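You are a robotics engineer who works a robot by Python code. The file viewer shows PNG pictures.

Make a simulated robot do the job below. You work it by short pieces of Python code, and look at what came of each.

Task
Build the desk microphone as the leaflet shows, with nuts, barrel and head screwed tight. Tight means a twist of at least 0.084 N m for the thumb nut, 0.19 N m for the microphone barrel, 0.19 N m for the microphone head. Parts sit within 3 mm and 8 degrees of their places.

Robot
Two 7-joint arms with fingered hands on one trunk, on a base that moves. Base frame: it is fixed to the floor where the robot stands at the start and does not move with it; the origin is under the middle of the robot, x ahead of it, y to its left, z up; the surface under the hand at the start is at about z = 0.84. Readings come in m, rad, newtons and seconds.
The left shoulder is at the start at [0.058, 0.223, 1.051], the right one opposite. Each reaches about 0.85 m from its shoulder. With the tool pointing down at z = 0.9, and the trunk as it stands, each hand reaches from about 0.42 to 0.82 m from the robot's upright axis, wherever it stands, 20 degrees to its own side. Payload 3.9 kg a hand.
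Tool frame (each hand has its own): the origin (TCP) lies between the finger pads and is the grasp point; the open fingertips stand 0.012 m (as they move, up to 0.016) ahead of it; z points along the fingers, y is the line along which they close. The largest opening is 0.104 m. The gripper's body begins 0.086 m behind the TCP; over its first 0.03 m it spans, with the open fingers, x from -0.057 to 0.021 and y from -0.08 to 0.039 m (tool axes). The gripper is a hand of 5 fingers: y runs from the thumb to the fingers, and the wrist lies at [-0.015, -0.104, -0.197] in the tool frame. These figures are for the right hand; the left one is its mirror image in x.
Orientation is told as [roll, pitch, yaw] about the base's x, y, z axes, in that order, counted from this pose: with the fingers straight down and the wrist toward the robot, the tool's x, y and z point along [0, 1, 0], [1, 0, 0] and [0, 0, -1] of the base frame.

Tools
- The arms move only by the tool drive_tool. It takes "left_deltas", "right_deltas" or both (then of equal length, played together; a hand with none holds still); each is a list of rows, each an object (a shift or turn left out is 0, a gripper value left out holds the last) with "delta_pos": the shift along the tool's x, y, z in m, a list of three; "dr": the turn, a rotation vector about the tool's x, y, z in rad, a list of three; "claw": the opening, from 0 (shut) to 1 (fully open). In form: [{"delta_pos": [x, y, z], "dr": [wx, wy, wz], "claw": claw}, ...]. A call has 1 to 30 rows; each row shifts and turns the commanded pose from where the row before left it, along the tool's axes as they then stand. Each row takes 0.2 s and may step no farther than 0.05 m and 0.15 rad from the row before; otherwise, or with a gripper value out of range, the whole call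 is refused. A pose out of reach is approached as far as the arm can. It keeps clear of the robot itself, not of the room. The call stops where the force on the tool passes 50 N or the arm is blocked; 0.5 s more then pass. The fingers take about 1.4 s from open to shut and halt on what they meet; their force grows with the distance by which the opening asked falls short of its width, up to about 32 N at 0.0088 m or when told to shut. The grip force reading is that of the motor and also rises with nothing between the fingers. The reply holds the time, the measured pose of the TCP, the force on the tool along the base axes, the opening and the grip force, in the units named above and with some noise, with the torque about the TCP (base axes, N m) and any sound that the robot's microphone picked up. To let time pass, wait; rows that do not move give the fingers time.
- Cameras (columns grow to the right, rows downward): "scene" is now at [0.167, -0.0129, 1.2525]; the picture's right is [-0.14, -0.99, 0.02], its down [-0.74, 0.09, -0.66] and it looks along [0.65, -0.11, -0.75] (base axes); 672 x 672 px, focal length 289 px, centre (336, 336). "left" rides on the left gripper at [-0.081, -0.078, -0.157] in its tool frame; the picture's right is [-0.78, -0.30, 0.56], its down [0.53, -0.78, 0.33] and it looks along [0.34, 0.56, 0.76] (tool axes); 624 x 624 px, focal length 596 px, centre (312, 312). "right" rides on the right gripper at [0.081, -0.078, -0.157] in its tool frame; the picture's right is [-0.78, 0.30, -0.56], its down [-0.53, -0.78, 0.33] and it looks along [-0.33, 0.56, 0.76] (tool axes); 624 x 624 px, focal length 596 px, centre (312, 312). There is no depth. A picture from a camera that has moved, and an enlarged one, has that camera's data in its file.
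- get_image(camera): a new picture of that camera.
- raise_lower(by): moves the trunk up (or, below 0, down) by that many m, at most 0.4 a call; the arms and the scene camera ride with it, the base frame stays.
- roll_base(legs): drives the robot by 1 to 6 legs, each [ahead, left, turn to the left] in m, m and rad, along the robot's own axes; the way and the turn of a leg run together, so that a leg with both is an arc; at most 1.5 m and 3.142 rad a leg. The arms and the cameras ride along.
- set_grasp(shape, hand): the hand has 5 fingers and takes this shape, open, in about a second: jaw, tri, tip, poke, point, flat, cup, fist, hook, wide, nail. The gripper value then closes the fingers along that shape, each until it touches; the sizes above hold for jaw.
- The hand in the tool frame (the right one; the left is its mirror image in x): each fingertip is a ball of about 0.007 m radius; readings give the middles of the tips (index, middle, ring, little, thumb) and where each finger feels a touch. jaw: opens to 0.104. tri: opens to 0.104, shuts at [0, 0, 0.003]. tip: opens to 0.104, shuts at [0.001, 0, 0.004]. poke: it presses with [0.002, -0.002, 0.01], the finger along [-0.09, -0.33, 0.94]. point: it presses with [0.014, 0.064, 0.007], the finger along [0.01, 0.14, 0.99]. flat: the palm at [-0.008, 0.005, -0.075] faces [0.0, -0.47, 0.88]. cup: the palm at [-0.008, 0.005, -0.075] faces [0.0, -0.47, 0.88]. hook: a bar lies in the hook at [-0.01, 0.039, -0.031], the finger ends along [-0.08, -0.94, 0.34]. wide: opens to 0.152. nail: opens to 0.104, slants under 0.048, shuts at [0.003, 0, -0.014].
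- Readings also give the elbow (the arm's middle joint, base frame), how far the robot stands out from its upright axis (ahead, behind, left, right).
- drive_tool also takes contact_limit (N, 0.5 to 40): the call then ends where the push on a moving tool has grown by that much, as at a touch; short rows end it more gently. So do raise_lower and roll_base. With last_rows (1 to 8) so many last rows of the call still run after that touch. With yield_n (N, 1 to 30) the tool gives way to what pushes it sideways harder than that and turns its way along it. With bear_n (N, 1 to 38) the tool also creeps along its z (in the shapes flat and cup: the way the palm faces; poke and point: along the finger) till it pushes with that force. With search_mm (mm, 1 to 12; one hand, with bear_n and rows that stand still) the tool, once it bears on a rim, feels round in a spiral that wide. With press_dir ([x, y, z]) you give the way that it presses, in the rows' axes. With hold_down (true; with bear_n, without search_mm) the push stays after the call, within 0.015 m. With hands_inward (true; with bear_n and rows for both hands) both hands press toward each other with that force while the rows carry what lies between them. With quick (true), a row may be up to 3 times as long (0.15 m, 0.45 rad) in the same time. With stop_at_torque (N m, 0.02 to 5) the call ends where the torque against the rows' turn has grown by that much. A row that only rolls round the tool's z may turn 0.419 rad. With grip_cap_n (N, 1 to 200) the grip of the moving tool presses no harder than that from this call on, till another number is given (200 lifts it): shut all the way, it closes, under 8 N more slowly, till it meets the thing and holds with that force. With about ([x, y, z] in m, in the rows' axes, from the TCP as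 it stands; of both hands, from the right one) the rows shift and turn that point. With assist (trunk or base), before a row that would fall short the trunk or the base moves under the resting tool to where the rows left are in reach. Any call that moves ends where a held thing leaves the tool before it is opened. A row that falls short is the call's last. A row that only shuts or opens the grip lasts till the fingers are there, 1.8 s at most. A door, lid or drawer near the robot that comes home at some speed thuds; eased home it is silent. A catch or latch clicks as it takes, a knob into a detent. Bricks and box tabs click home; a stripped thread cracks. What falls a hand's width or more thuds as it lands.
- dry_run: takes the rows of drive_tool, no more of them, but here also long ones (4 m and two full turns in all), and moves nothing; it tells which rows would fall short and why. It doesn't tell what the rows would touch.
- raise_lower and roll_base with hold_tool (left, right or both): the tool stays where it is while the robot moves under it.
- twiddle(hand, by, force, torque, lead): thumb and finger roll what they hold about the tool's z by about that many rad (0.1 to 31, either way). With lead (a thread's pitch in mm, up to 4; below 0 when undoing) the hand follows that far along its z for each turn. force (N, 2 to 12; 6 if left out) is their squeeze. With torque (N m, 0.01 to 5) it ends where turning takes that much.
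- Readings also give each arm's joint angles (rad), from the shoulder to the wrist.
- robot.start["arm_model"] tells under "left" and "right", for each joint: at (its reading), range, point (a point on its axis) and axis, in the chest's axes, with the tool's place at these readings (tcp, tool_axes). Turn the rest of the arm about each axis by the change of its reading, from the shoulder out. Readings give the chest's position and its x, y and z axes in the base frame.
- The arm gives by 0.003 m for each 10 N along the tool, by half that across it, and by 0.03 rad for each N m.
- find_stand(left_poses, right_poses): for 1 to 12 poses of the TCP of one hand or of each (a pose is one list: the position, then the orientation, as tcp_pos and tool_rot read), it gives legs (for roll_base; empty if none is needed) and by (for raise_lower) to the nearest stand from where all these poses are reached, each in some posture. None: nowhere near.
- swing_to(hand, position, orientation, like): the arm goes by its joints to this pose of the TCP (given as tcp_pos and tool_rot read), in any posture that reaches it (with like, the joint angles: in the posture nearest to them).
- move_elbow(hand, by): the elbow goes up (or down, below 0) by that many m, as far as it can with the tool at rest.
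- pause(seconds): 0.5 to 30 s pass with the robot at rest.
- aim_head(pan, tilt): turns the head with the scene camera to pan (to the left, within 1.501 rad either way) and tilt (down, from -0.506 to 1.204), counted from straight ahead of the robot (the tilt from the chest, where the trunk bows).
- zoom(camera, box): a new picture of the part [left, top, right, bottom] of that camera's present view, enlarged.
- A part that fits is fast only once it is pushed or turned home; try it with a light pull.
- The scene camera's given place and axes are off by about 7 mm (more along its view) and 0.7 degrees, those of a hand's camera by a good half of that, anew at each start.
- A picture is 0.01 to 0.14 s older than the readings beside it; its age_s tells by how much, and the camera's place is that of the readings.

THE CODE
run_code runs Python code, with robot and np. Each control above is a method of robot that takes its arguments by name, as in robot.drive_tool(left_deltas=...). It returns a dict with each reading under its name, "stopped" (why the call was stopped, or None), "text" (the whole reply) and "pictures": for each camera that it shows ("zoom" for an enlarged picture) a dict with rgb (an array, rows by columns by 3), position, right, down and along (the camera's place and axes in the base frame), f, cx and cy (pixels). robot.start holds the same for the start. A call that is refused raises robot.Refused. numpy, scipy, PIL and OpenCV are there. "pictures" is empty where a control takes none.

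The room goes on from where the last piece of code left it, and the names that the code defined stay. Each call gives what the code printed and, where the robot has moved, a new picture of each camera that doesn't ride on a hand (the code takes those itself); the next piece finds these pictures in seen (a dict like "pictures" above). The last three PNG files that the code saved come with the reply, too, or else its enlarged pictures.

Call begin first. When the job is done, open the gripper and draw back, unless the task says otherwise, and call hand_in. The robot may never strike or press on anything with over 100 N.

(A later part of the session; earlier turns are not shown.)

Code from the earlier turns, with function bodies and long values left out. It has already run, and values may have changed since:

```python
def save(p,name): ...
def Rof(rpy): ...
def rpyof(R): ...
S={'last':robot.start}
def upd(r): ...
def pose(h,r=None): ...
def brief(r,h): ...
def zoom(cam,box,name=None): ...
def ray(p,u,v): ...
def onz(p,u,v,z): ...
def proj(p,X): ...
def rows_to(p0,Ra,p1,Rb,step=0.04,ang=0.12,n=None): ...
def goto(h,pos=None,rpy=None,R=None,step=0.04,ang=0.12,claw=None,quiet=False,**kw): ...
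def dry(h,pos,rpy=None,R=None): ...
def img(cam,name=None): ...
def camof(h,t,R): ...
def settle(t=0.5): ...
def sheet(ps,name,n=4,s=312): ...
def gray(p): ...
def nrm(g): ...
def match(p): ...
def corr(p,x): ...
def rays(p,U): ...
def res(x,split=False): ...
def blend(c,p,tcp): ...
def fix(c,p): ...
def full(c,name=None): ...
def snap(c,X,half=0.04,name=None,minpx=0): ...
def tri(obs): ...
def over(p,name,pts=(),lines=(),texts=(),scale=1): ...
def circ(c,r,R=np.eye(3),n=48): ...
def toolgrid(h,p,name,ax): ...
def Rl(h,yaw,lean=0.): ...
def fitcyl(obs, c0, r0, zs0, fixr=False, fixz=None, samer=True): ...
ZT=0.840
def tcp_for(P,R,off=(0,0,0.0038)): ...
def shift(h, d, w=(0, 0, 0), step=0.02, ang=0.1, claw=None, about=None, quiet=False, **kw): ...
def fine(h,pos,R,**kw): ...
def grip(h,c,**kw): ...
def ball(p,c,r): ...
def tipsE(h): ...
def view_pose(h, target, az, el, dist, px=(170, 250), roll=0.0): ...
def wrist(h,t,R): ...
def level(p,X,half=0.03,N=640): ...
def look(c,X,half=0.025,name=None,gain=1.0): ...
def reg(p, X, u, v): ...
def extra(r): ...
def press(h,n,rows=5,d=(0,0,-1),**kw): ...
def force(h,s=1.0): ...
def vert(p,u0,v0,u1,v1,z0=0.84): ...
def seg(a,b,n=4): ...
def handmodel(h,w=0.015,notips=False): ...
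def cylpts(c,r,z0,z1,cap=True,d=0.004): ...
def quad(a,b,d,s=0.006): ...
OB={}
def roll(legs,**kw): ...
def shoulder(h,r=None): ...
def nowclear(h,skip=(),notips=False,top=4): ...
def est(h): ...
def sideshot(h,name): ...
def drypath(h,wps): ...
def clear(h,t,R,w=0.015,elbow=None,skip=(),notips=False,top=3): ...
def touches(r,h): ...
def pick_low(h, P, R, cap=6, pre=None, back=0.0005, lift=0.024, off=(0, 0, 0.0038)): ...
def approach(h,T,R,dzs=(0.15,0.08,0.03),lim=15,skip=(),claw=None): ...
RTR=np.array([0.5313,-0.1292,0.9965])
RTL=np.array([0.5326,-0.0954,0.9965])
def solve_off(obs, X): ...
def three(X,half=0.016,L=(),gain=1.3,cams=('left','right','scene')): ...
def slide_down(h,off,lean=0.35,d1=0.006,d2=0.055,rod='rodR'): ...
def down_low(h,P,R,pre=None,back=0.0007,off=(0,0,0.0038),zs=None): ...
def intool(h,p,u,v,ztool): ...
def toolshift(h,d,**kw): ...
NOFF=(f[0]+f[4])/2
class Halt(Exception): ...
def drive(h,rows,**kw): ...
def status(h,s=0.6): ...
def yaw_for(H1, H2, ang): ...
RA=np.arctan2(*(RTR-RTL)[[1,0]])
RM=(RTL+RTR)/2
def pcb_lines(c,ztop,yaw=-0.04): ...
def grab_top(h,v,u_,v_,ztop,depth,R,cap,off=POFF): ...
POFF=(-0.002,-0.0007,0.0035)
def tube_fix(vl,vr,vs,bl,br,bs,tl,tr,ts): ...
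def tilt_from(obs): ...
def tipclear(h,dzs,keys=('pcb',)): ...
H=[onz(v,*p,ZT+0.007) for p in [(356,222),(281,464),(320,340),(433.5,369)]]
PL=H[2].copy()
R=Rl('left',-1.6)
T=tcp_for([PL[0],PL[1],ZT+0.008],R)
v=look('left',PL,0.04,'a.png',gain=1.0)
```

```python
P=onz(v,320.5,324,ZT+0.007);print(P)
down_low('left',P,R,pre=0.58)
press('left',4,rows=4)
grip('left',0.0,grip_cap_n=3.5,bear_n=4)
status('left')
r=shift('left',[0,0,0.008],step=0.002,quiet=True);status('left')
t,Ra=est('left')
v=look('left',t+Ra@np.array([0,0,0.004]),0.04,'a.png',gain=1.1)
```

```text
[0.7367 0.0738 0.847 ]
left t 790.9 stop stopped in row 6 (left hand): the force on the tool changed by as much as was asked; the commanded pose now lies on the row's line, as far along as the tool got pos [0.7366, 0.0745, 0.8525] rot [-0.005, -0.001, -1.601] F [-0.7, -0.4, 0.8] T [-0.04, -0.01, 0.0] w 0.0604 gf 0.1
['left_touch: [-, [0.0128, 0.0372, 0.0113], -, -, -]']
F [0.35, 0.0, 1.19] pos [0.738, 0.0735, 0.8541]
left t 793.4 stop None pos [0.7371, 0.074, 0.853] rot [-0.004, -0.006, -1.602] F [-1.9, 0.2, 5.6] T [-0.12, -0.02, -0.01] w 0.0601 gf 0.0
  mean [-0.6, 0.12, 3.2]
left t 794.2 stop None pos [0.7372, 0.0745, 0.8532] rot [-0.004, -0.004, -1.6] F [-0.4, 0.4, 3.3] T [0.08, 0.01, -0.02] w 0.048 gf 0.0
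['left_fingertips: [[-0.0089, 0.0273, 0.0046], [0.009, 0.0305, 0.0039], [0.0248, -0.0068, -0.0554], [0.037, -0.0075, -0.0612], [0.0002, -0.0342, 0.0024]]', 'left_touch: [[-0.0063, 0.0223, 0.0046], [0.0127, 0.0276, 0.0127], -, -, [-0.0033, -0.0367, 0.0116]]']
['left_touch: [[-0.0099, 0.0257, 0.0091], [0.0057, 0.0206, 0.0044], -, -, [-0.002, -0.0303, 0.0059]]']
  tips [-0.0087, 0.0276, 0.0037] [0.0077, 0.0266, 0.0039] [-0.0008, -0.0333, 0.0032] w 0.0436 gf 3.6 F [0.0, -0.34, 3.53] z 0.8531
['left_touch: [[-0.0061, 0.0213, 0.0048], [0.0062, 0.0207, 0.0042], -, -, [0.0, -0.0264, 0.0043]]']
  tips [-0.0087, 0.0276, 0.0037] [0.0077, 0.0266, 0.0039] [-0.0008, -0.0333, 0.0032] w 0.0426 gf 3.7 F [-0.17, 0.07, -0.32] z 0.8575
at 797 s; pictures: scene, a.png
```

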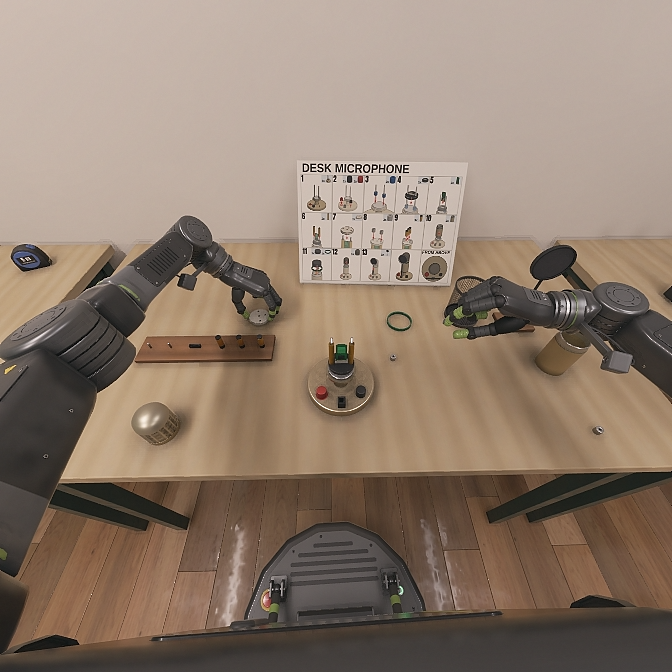

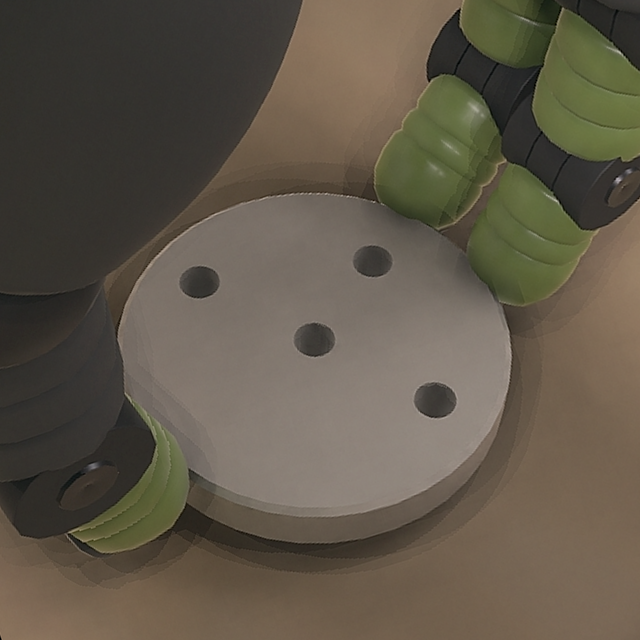

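```python
r=shift('left',[0,0,0.006],step=0.002,quiet=True)
status('left',3.0)
t,Ra=est('left')
v=look('left',t+Ra@np.array([0,0,0.004]),0.04,'a.png',gain=1.1)
vs=look('scene',t,0.05,'b.png',gain=1.1)
```

```text
['left_touch: [[-0.0049, 0.0208, 0.0044], [0.0062, 0.0207, 0.0042], -, -, [-0.0001, -0.0273, 0.0038]]']
  tips [-0.0087, 0.0276, 0.0037] [0.0077, 0.0266, 0.0039] [-0.0008, -0.0333, 0.0032] w 0.0426 gf 4.2 F [0.01, 0.08, -0.4] z 0.8631
at 800 s; pictures: scene, a.png, b.png
```

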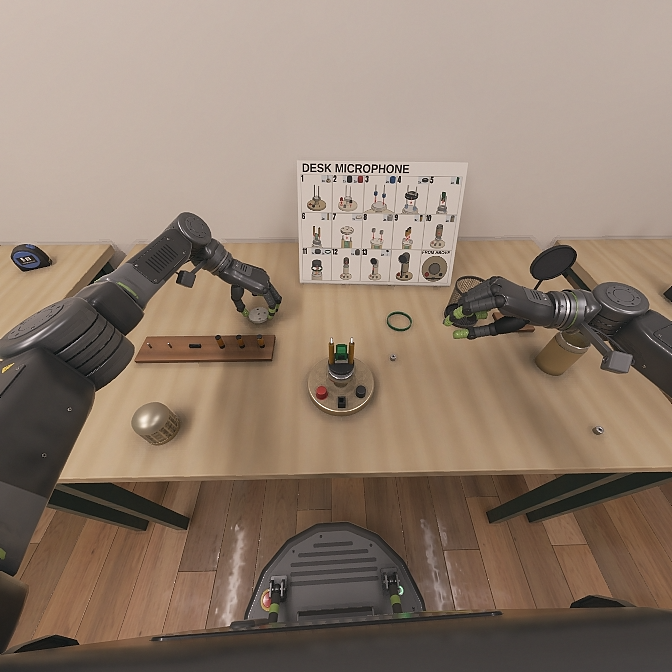

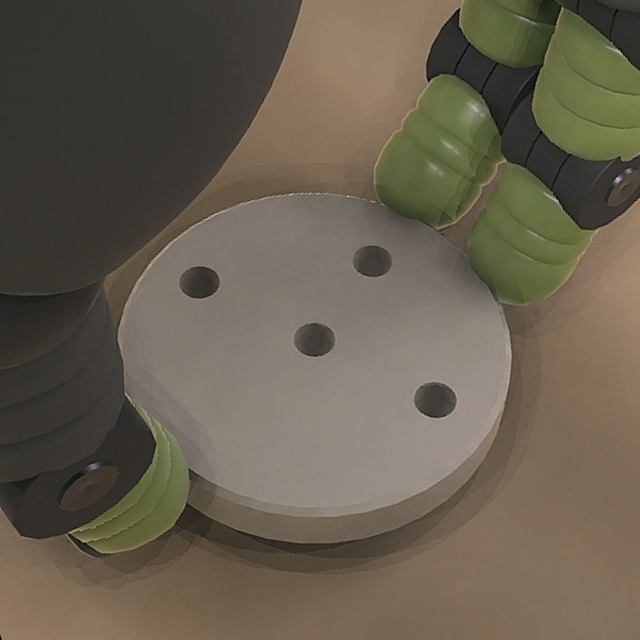

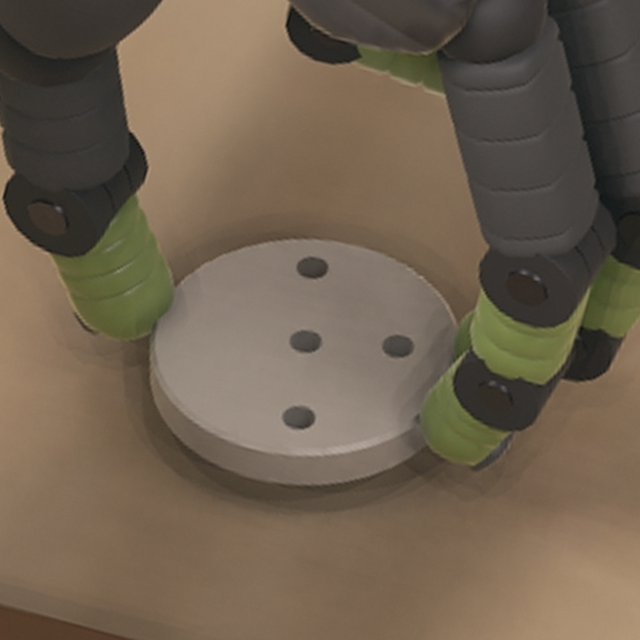

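```python
HL=intool('left',v,199.5,282,0.0045);HR=intool('left',v,435,399.5,0.0045);HC=intool('left',v,314.5,339,0.0045);HB=intool('left',v,372.5,260.5,0.0045)
print(HL,HR,HC,HB,np.linalg.norm(HL-HR))
yw=yaw_for(HL,HR,RA);print(yw)
```

```text
[ 0.0153 -0.0067  0.0045] [-0.018   0.002   0.0045] [-0.0014 -0.0023  0.0045] [0.0024 0.0116 0.0045] 0.03435745950079042
-0.29449627125288846
at 800 s; pictures: none, as the robot has not moved
```

```python
shift('left',[0,0,0.05],step=0.01,quiet=True)
shift('left',[0,0,0.125],step=0.02,quiet=True);status('left')
R=Rl('left',yw)
goto('left',[0.70,0.03,1.04],R=R,step=0.02,ang=0.08,quiet=True);status('left')
roll([[-0.08,0,0]],hold_tool='both');nowclear('right')
Tt=tcp_for([RM[0],RM[1],RM[2]+0.008+0.012],R,HC);print(Tt)
goto('left',Tt+[0,0,0.018],R=R,step=0.02,quiet=True)
goto('left',Tt,R=R,step=0.006);status('left')
vl,vr,vs=three(RM+[0,0,0.005],0.035)
```

```text
['left_touch: [[-0.0058, 0.0215, 0.0054], [0.0064, 0.0211, 0.0039], -, -, [0.0, -0.0272, 0.0044]]']
  tips [-0.0087, 0.0276, 0.0037] [0.0077, 0.0266, 0.0039] [-0.0008, -0.0333, 0.0032] w 0.0426 gf 4.0 F [-0.01, -0.38, -0.02] z 1.0389
['left_touch: [[-0.0056, 0.021, 0.0053], [0.0064, 0.0215, 0.005], -, -, [-0.0006, -0.0268, 0.0041]]']
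  tips [-0.0087, 0.0276, 0.0037] [0.0077, 0.0266, 0.0039] [-0.0008, -0.0333, 0.0032] w 0.0426 gf 3.3 F [-0.36, -0.27, -0.19] z 1.0412
None [0.0374, -0.0819, -0.003] [0.724, 0.38, 0.416, 0.556] [0.3708, 0.264, 1.1878] [0.2132, -0.5596, 1.0245]
right clear [(70, 'barrel'), (104, 'pop'), (144, 'cup'), (152, 'rodR')] upper arm (260, 'barrel') elbow [ 0.2132 -0.5596  1.0245]
[ 0.5345 -0.1117  1.021 ]
left t 815.3 stop None pos [0.5318, -0.1101, 1.0194] rot [-0.006, 0.002, -0.294] F [0.5, 0.8, -0.6] T [-0.01, -0.03, -0.03] w 0.0426 gf 3.0
['left_touch: [[-0.0059, 0.0206, 0.0046], [0.0063, 0.0204, 0.0052], -, -, [0.0001, -0.0265, 0.0041]]']
  tips [-0.0087, 0.0276, 0.0037] [0.0077, 0.0266, 0.0039] [-0.0008, -0.0333, 0.0032] w 0.0426 gf 3.6 F [-0.25, 0.17, 0.06] z 1.0196
at 816 s; pictures: scene, a.png, b.png, c.png
```

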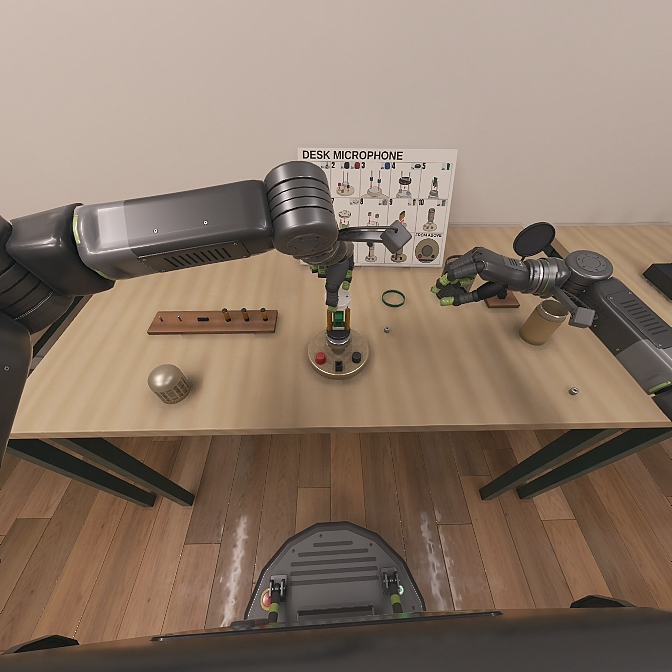

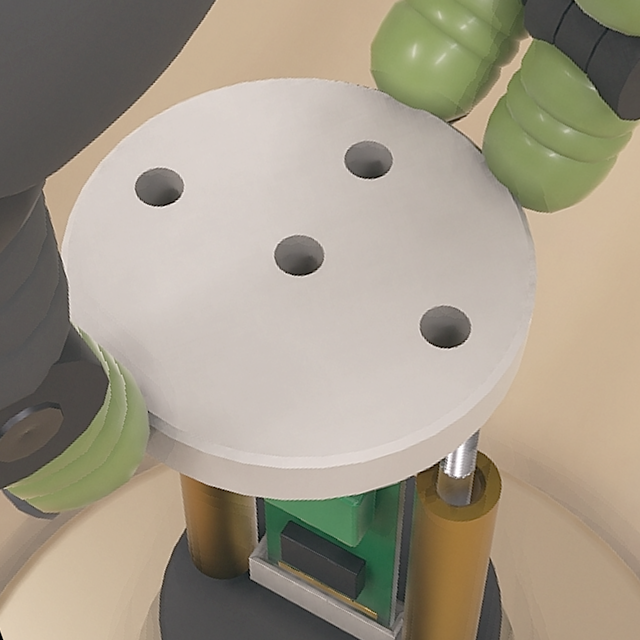

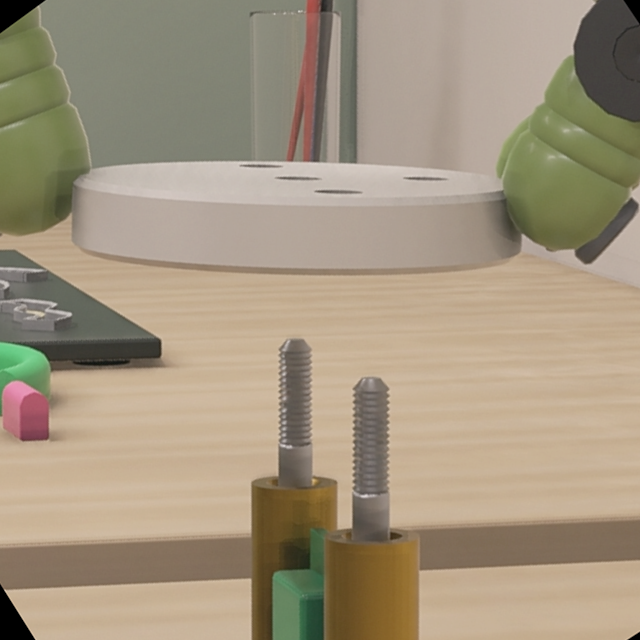

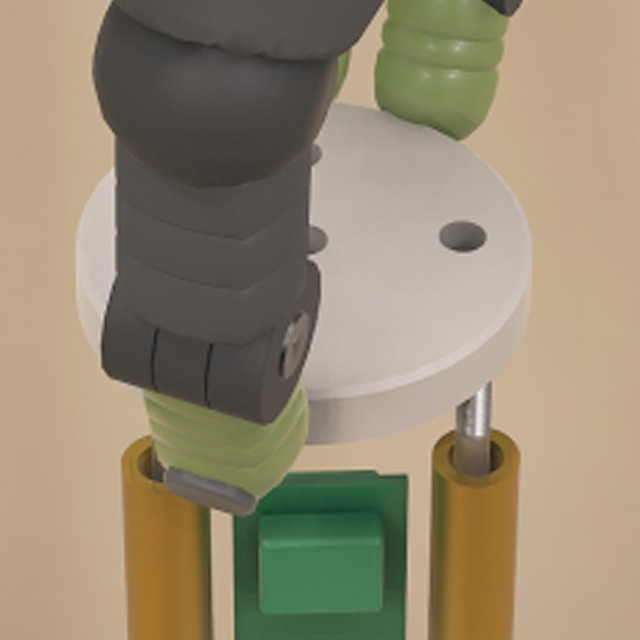

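```python
def du(v,uh,zh,ur,zr,rod):
    # column offset of a hole (seen at height zh) from the rod's axis (seen at height zr)
    a=np.ravel(proj(v,np.array([[rod[0],rod[1],zh]])))[0];b=np.ravel(proj(v,np.array([[rod[0],rod[1],zr]])))[0]
    return uh-(ur+a-b)
zt=1.0165
obs=[(vr,du(vr,338,zt,371,0.995,RTR)),(vs,du(vs,463.5,zt,475,0.988,RTR)),(vl,du(vl,445,zt,458,0.986,RTR))]
print([o[1] for o in obs])
off=solve_off(obs,RTR)
Pc=np.array([RM[0]+off[0],RM[1]+off[1],1.013])
shift('left',[-off[0],-off[1],-0.008],w=[0,-0.018,-0.004],about=Pc,step=0.004)
vl,vr,vs=three(RM+[0,0,0.005],0.035)
```

```text
[np.float64(-33.28357112554647), np.float64(-17.10484634375416), np.float64(-29.90548490895219)]
offset mm [-3.01  2.09] resid [ 0.01  0.01 -0.02]
left t 817.4 stop None pos [0.535, -0.1121, 1.0129] rot [0.002, -0.016, -0.3] F [-0.4, 0.0, -0.4] T [-0.03, -0.03, 0.01] w 0.0426 gf 3.5
at 818 s; pictures: scene, a.png, b.png, c.png
```

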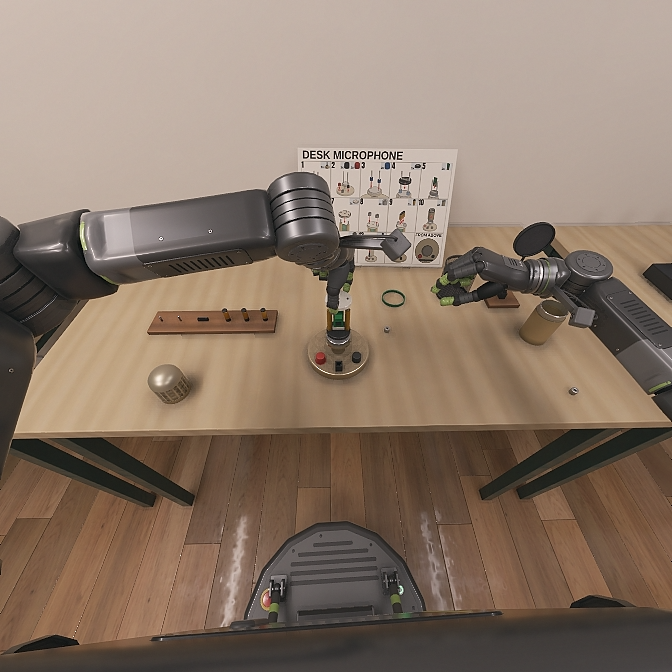

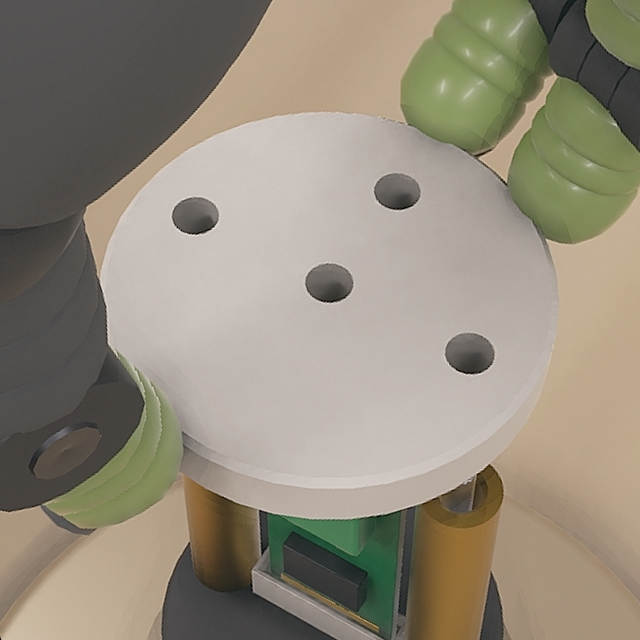

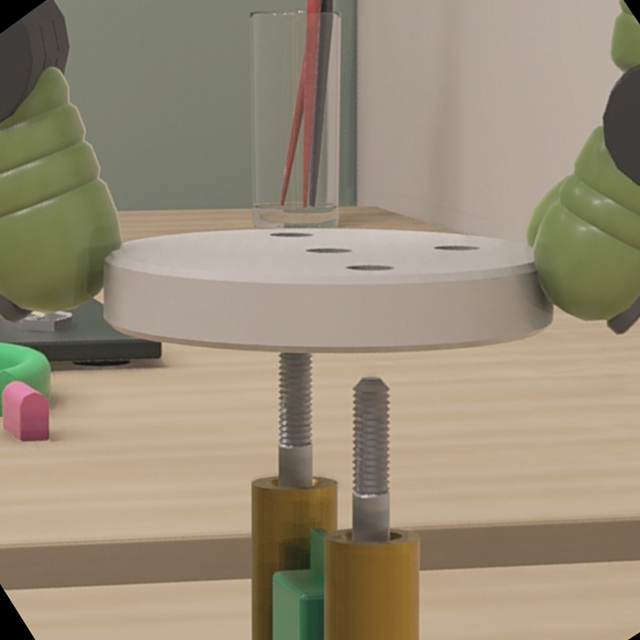

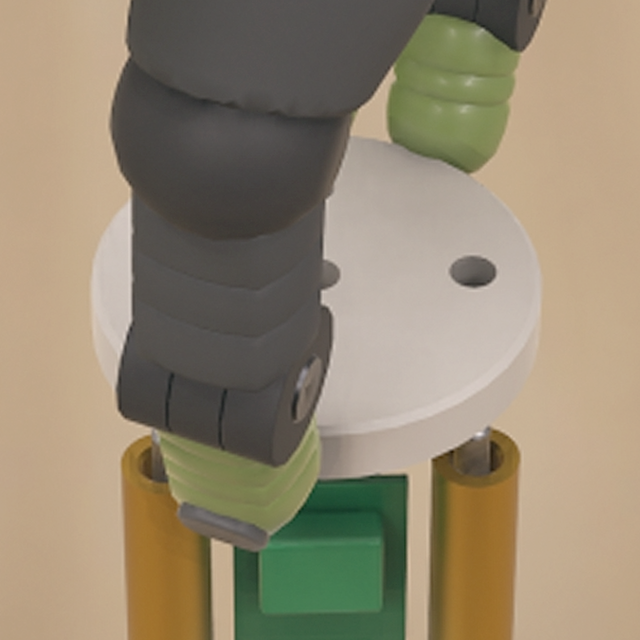

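```python
zt=1.0085
obs=[(vr,(du(vr,370,zt,371,0.995,RTR)+du(vr,291.5,zt,295,0.995,RTL))/2),(vs,du(vs,473,zt,475,0.988,RTR))]
off=solve_off(obs,RTR)
shift('left',[-off[0],-off[1],-0.001],w=[0,0,-0.004],about=[RM[0],RM[1],1.0],step=0.004,quiet=True)
r=shift('left',[0,0,-0.010],step=0.0015,contact_limit=2.5);force('left');status('left')
vl,vr,vs=three(RM+[0,0,0.0],0.035)
```

```text
offset mm [-0.05  0.67] resid [0. 0.]
left t 820.1 stop None pos [0.5357, -0.1121, 1.0008] rot [0.002, -0.014, -0.3] F [0.4, -0.4, 0.8] T [-0.03, 0.02, 0.02] w 0.0426 gf 3.7
F [-0.04, -0.13, -0.33] pos [0.5357, -0.1123, 1.001]
['left_touch: [[-0.0068, 0.0208, 0.0051], [0.0061, 0.0206, 0.005], -, -, [0.0, -0.0263, 0.0048]]']
  tips [-0.0084, 0.0262, 0.0048] [0.0077, 0.0266, 0.0039] [-0.0008, -0.0333, 0.0032] w 0.0426 gf 3.9 F [0.06, -0.07, -0.21] z 1.001
at 822 s; pictures: scene, a.png, b.png, c.png
```

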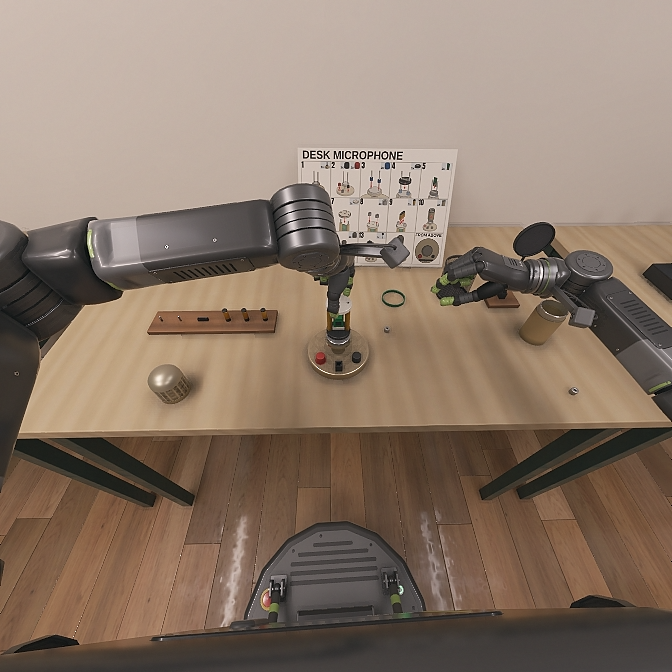

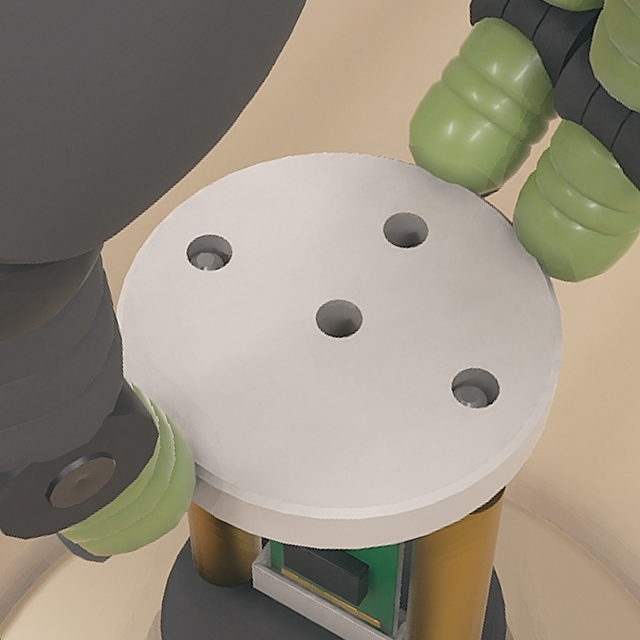

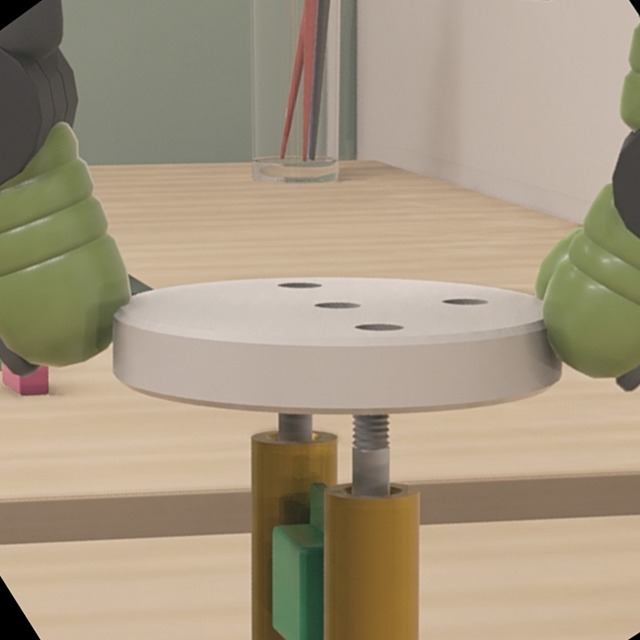

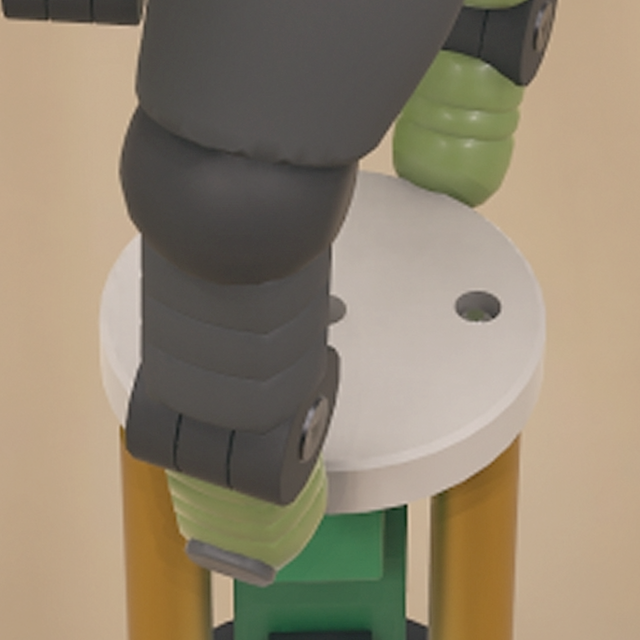

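```python
shift('left',[-0.0007,0,-0.003],step=0.0015,contact_limit=2.5,quiet=True)
r=shift('left',[0,0,-0.0085],step=0.001,contact_limit=2.5);force('left');status('left')
vl,vr,vs=three(RM+[0,0,-0.01],0.035)
```

```text
left t 825.2 stop None pos [0.5362, -0.113, 0.9915] rot [0.002, -0.016, -0.3] F [0.7, -0.9, 1.4] T [0.03, 0.01, 0.0] w 0.0426 gf 3.6
F [-0.05, 0.13, 1.91] pos [0.5362, -0.113, 0.9913]
['left_touch: [[-0.0053, 0.0205, 0.0041], [0.0059, 0.0208, 0.0034], -, -, [0.0007, -0.0272, 0.0024]]']
  tips [-0.0084, 0.0262, 0.0048] [0.0077, 0.0266, 0.0039] [-0.0008, -0.0333, 0.0032] w 0.0426 gf 3.5 F [-0.02, -0.4, 2.23] z 0.9913
at 827 s; pictures: scene, a.png, b.png, c.png
```

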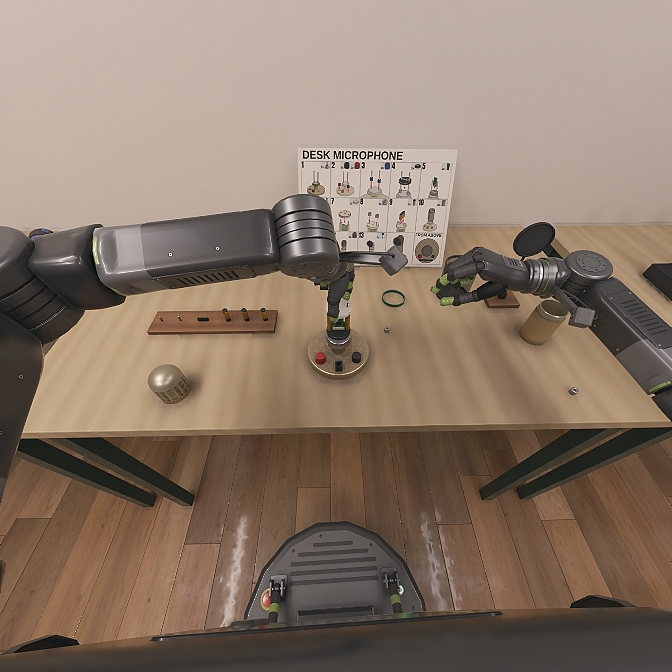

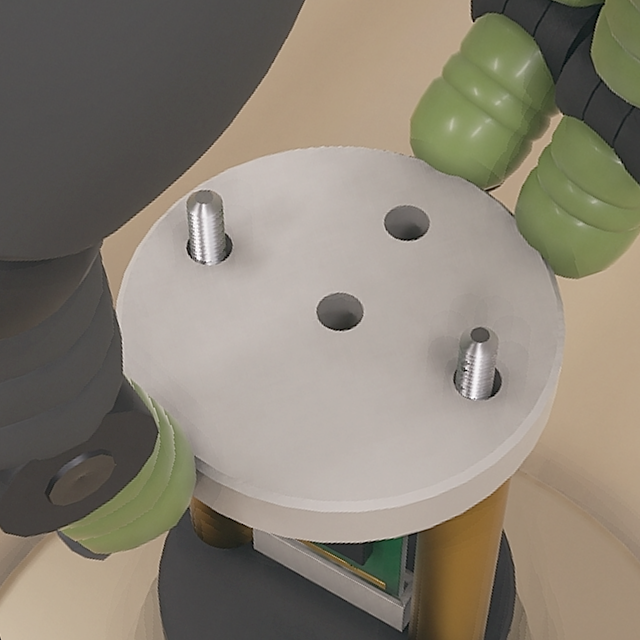

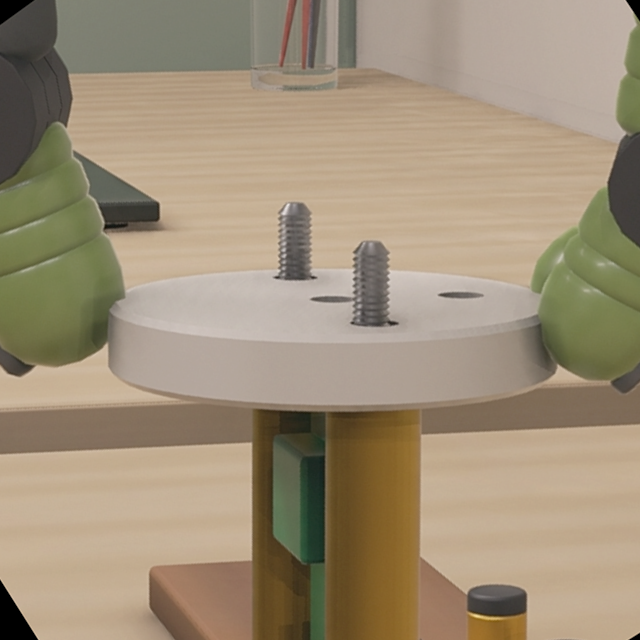

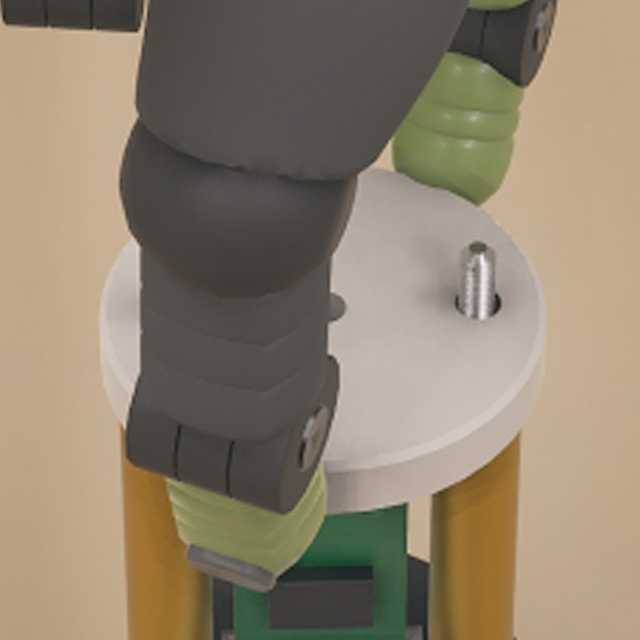

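```python
shift('left',[0,0,0.0006],quiet=True)
r=drive('left',[{'claw':0.47},{'claw':0.52},{'claw':0.58},{'claw':0.62}]);extra(r)
shift('left',[0,0,0.05],step=0.012)
vl,vr,vs=three(RM+[0,0,-0.03],0.05)
```

```text
left t 831.2 stop None pos [0.5354, -0.1131, 1.041] rot [0.002, -0.014, -0.3] F [-0.1, 0.2, -0.3] T [0.01, -0.01, 0.04] w 0.0634 gf 0.0
at 832 s; pictures: scene, a.png, b.png, c.png
```

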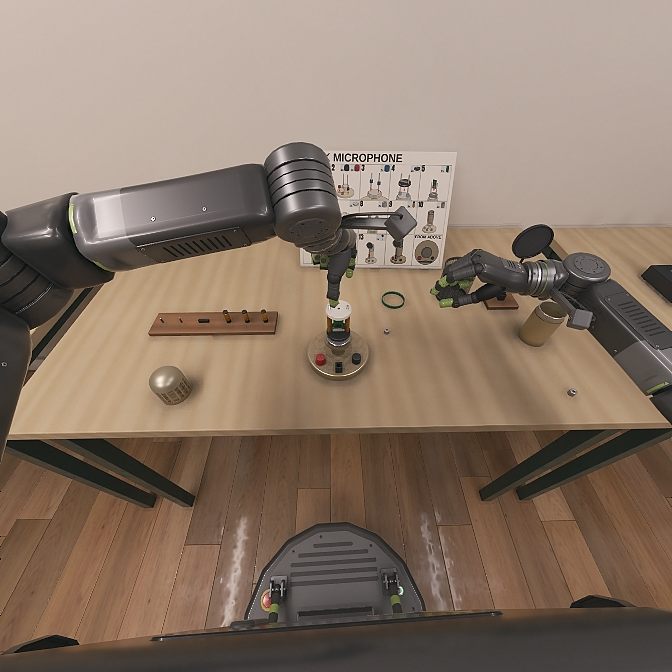

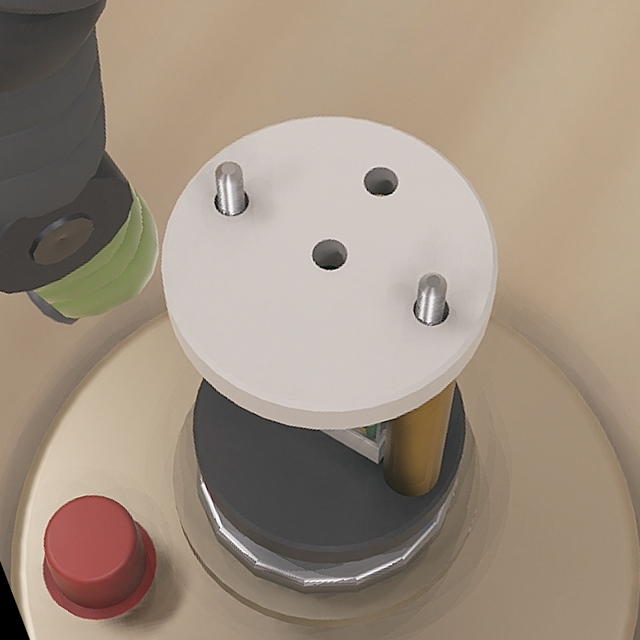

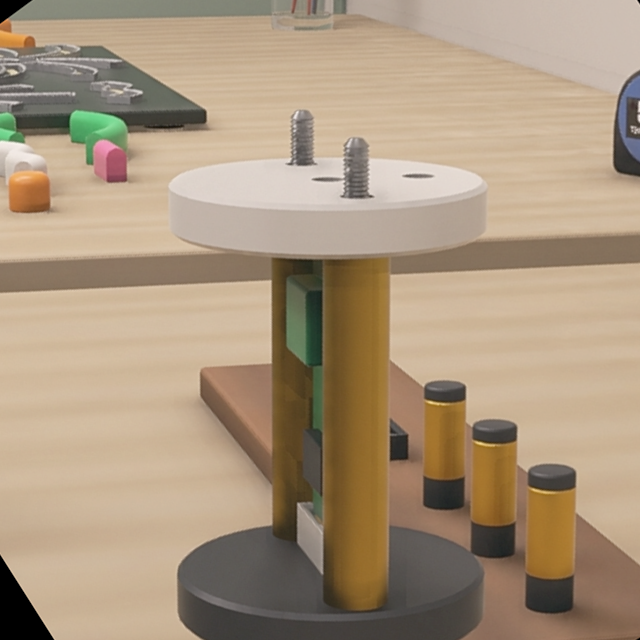

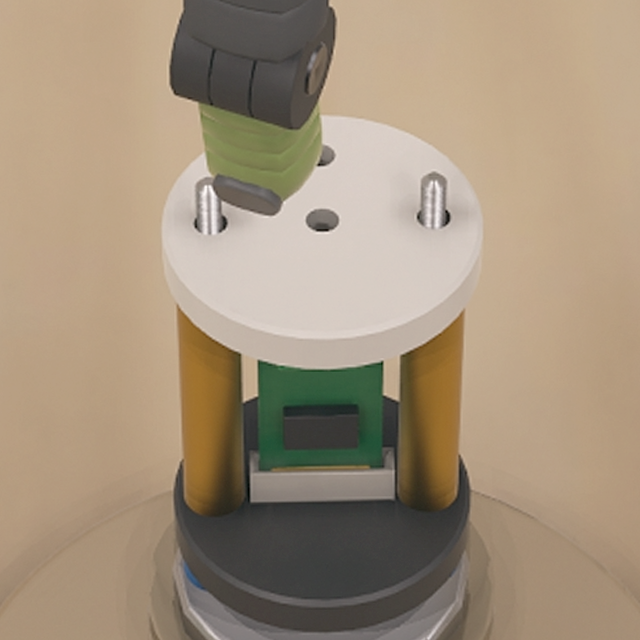

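```python
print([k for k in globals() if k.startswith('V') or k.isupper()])
print('VL' in globals() and (VL[0],rpyof(VL[1])))
print(S['last']['left_joint angles'],S['last']['right_joint angles'])
for j in robot.start['arm_model']['right']['joints'] if 'joints' in robot.start['arm_model']['right'] else []: print(j['range'])
print(robot.start['arm_model']['right'].keys() if isinstance(robot.start['arm_model']['right'],dict) else robot.start['arm_model']['right'])
OB['plate']=cylpts(RM,0.025,0.980,0.9875)
OB['tubeL']=cylpts(RTL,0.005,0.926,0.98);OB['tubeR']=cylpts(RTR,0.005,0.926,0.98)
for az in [-1.3,-1.5,-1.1]:
  for el in [0.12,0.2,0.3]:
    t,R=view_pose('left',RM,az,el,0.36);print(az,el,t,rpyof(R),wrist('left',t,R),clear('left',t,R),dry('left',t,R=R)[:100].split('\n')[0])
```

```text
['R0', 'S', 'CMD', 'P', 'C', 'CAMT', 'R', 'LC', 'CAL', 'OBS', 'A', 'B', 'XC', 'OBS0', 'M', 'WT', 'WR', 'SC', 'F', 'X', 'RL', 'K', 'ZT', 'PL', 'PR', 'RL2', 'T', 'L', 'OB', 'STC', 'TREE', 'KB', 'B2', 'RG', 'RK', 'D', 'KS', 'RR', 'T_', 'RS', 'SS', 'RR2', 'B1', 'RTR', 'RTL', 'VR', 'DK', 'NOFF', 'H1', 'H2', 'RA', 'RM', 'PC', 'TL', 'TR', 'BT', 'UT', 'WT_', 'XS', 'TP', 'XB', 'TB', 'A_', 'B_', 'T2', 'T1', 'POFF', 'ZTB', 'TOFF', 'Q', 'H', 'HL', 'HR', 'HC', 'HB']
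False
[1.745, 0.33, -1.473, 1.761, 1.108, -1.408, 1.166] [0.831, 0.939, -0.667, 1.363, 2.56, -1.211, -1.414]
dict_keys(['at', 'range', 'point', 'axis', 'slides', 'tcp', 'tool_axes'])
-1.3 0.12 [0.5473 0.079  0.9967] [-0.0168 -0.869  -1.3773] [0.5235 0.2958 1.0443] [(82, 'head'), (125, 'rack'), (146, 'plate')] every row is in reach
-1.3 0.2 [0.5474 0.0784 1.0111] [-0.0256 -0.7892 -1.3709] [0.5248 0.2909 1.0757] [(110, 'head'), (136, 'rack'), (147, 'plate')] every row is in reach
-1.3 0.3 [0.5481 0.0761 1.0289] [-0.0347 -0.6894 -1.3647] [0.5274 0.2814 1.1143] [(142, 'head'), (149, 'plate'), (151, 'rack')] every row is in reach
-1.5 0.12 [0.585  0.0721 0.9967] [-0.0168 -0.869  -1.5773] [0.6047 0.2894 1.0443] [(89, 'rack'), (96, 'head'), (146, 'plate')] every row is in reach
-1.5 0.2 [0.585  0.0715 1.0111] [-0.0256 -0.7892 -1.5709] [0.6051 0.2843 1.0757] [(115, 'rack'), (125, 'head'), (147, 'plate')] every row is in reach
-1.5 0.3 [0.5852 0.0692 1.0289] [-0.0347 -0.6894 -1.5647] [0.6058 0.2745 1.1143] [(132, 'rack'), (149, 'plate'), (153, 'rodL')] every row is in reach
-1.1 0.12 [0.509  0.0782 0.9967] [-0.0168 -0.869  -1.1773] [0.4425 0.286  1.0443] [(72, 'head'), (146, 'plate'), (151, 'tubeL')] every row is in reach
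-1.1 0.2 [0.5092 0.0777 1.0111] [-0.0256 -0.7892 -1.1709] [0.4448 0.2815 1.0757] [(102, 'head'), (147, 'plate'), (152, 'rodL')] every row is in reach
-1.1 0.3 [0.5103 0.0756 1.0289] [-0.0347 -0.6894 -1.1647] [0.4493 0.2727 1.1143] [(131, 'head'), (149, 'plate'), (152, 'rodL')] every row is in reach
at 832 s; pictures: scene
```

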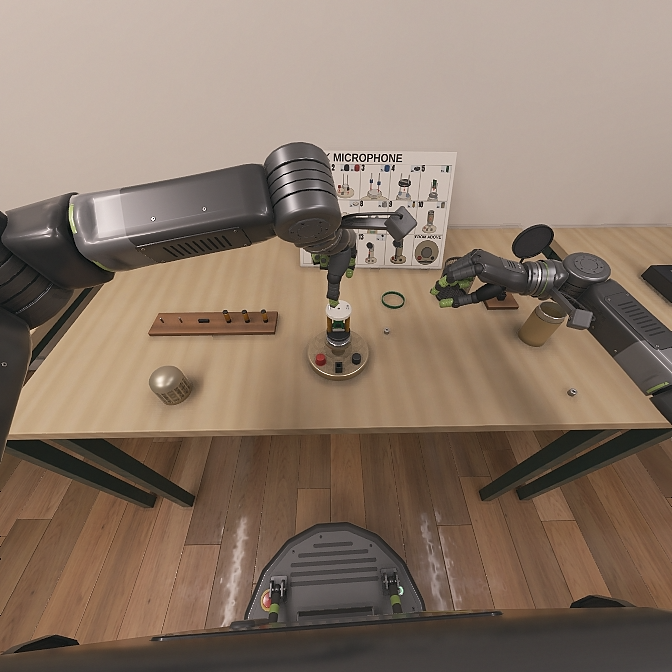

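```python
VL=view_pose('left',RM,-1.3,0.16,0.36)
shift('left',[0,0.02,0.04],quiet=True)
goto('left',VL[0]+[0,0,0.08],R=VL[1],claw=0.2,quiet=True);nowclear('left')
approach('left',VL[0],VL[1],dzs=(0.04,0.0))
print(S['last']['left_joint angles'])
N1=np.array([0.596,-0.23,ZT+0.011])
R=Rl('right',0.5);T=tcp_for(N1,R)
drypath('right',[(T+[0,-0.04,0.2],R),(T+[0,0,0.08],R),(T,R)]);print(clear('right',T,R))
```

```text
left clear [(164, 'head'), (175, 'plate'), (176, 'rodL'), (183, 'tubeL')] upper arm (202, 'head') elbow [0.2536 0.3979 1.0627]
left clear [(131, 'head'), (158, 'plate'), (160, 'rodL')] upper arm (198, 'head') elbow [0.2418 0.3938 1.0407]
left clear [(96, 'head'), (131, 'rack'), (145, 'plate')] upper arm (197, 'head') elbow [0.2341 0.3919 1.0288]
left t 838.0 stop None pos [0.5452, 0.0783, 1.0039] rot [-0.027, -0.824, -1.368] F [-0.2, 0.1, 0.2] T [0.01, -0.01, 0.03] w 0.0201 gf 0.2
[0.908, 0.909, -0.794, 1.496, 2.512, -1.019, -1.335]
every row is in reach
[(58, 'plate'), (60, 'stand'), (63, 'rodR')]
at 838 s; pictures: scene
```

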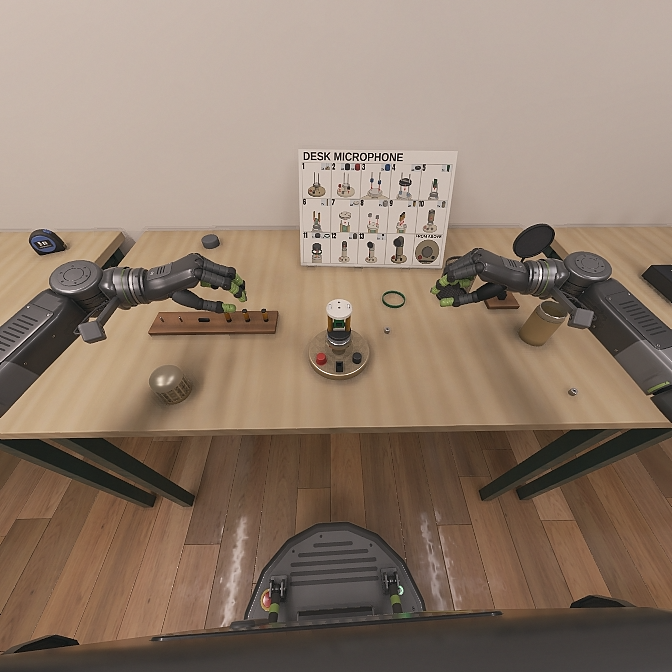

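```python
R=Rl('right',0.9);T=tcp_for(N1,R);print(clear('right',T,R))
goto('right',T+[0,-0.04,0.2],R=R,claw=0.22,quiet=True);nowclear('right')
approach('right',T,R,dzs=(0.12,0.07,0.03))
settle()
v=look('right',N1,0.02,'a.png',gain=1.1)
vs=look('scene',N1,0.02,'b.png',gain=1.1)
vl=look('left',N1,0.02,'c.png',gain=1.1)
```

```text
[(51, 'stand'), (83, 'disc'), (90, 'tubeR')]
right clear [(143, 'plate'), (148, 'rodR'), (151, 'tubeR'), (162, 'pcb')] upper arm (248, 'barrel') elbow [ 0.3084 -0.5235  1.1547]
right clear [(88, 'plate'), (98, 'rodR'), (98, 'tubeR')] upper arm (226, 'barrel') elbow [ 0.3115 -0.5105  1.1216]
right clear [(77, 'stand'), (83, 'plate'), (92, 'disc')] upper arm (213, 'barrel') elbow [ 0.3058 -0.5152  1.0954]
right clear [(57, 'stand'), (83, 'plate'), (86, 'disc')] upper arm (208, 'barrel') elbow [ 0.305  -0.5108  1.0841]
right t 844.0 stop None pos [0.5959, -0.2297, 0.8854] rot [-0.001, 0.0, 0.901] F [-0.6, 0.5, 0.1] T [0.01, 0.01, -0.02] w 0.0216 gf 0.1
at 845 s; pictures: scene, a.png, b.png, c.png
```

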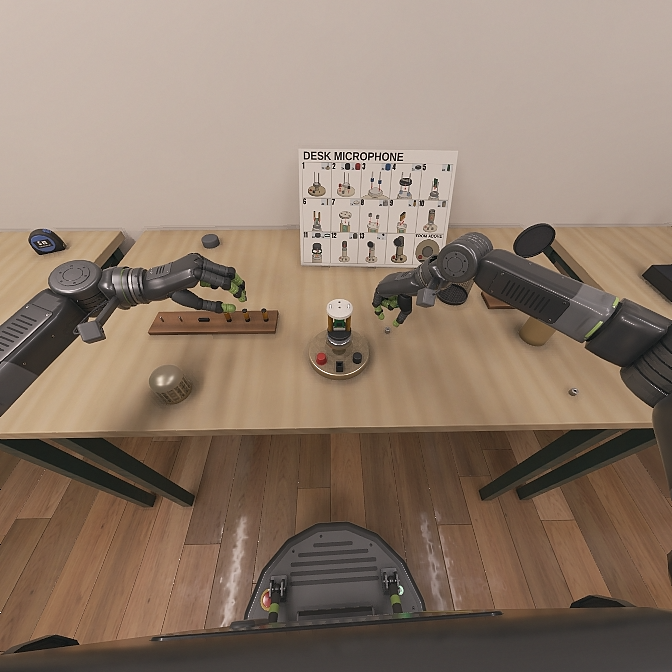

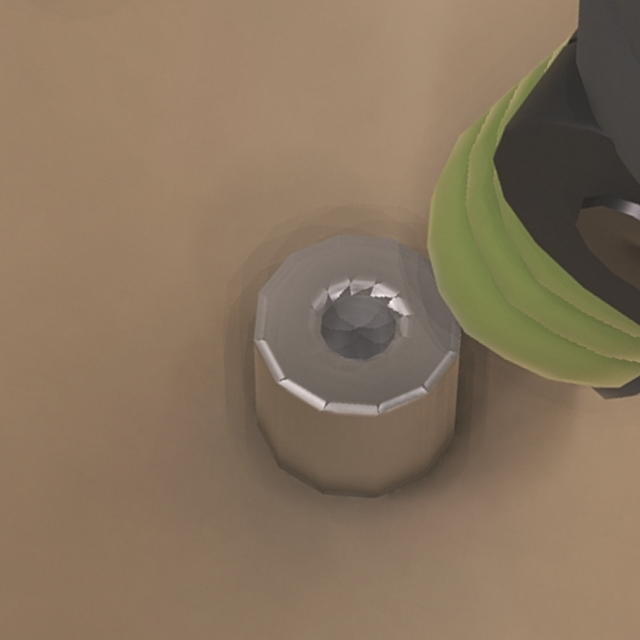

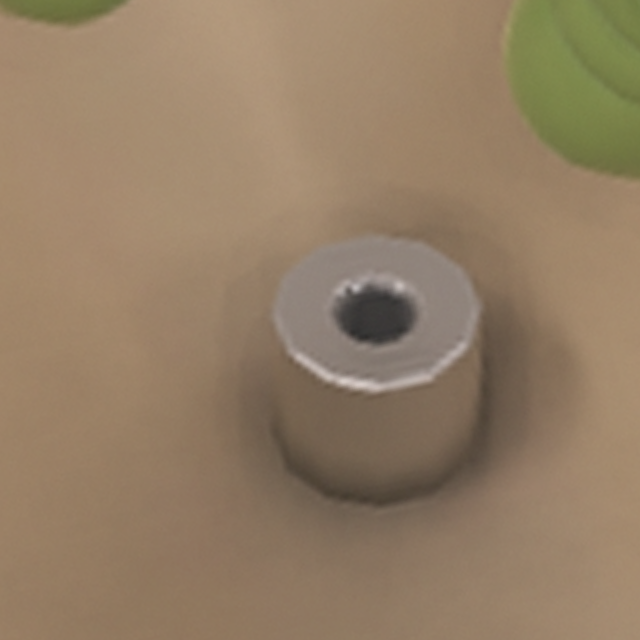

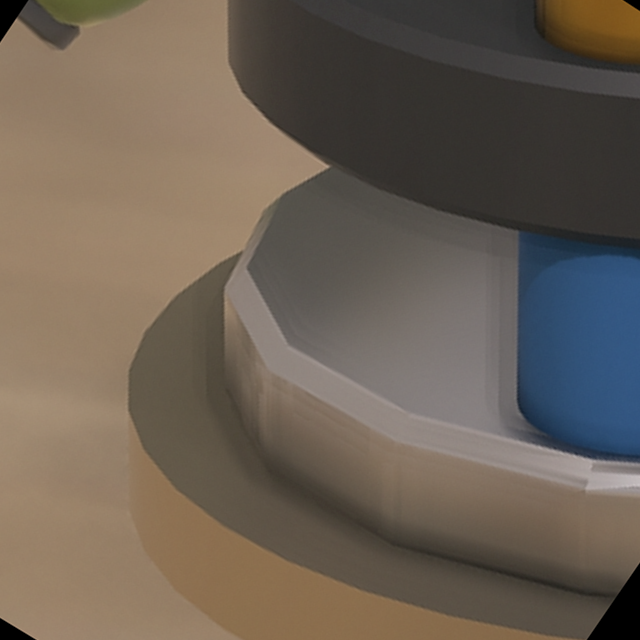

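```python
print(POFF,NOFF)
P=onz(v,359,324,ZT+0.011);print(P)
V_=[onz(v,*p,ZT+0.0107) for p in [(258,340),(278,381),(325,408),(380,410),(427,388),(458,350)]]
angs=np.array([np.arctan2(*(q-P)[1::-1]) for q in V_]);print(angs,(angs+np.pi/12)%(np.pi/6))
fl=np.mean((angs+np.pi/12)%(np.pi/6));yw=fl+np.round((0.9-fl)/(np.pi/6))*np.pi/6;print(yw)
R=Rl('right',yw);ROFF=(0.0012,-0.0005,0.0035)
down_low('right',P,R,pre=0.22,off=ROFF)
t,Ra=est('right');c=t+Ra@np.array(ROFF);c[2]=ZT+0.011
v=look('right',c,0.02,gain=1.1);over(v,'a.png',pts=[c])
```

```text
(-0.002, -0.0007, 0.0035) [-0.003   0.0006 -0.0147]
[ 0.5959 -0.2325  0.851 ]
[ 1.8064  2.3151  2.8742 -2.8536 -2.305  -1.7608] [0.4974 0.4825 0.518  0.0262 0.0511 0.0718]
0.798111046903101
right t 847.3 stop stopped in row 6 (right hand): the force on the tool changed by as much as was asked; the commanded pose now lies on the row's line, as far along as the tool got pos [0.5986, -0.2321, 0.8522] rot [0.005, -0.003, 0.802] F [0.9, -0.7, 0.4] T [0.01, 0.01, 0.0] w 0.023 gf 0.1
[]
F [0.4, 0.42, -0.23] pos [0.5975, -0.2329, 0.8525]
at 848 s; pictures: scene, a.png
```

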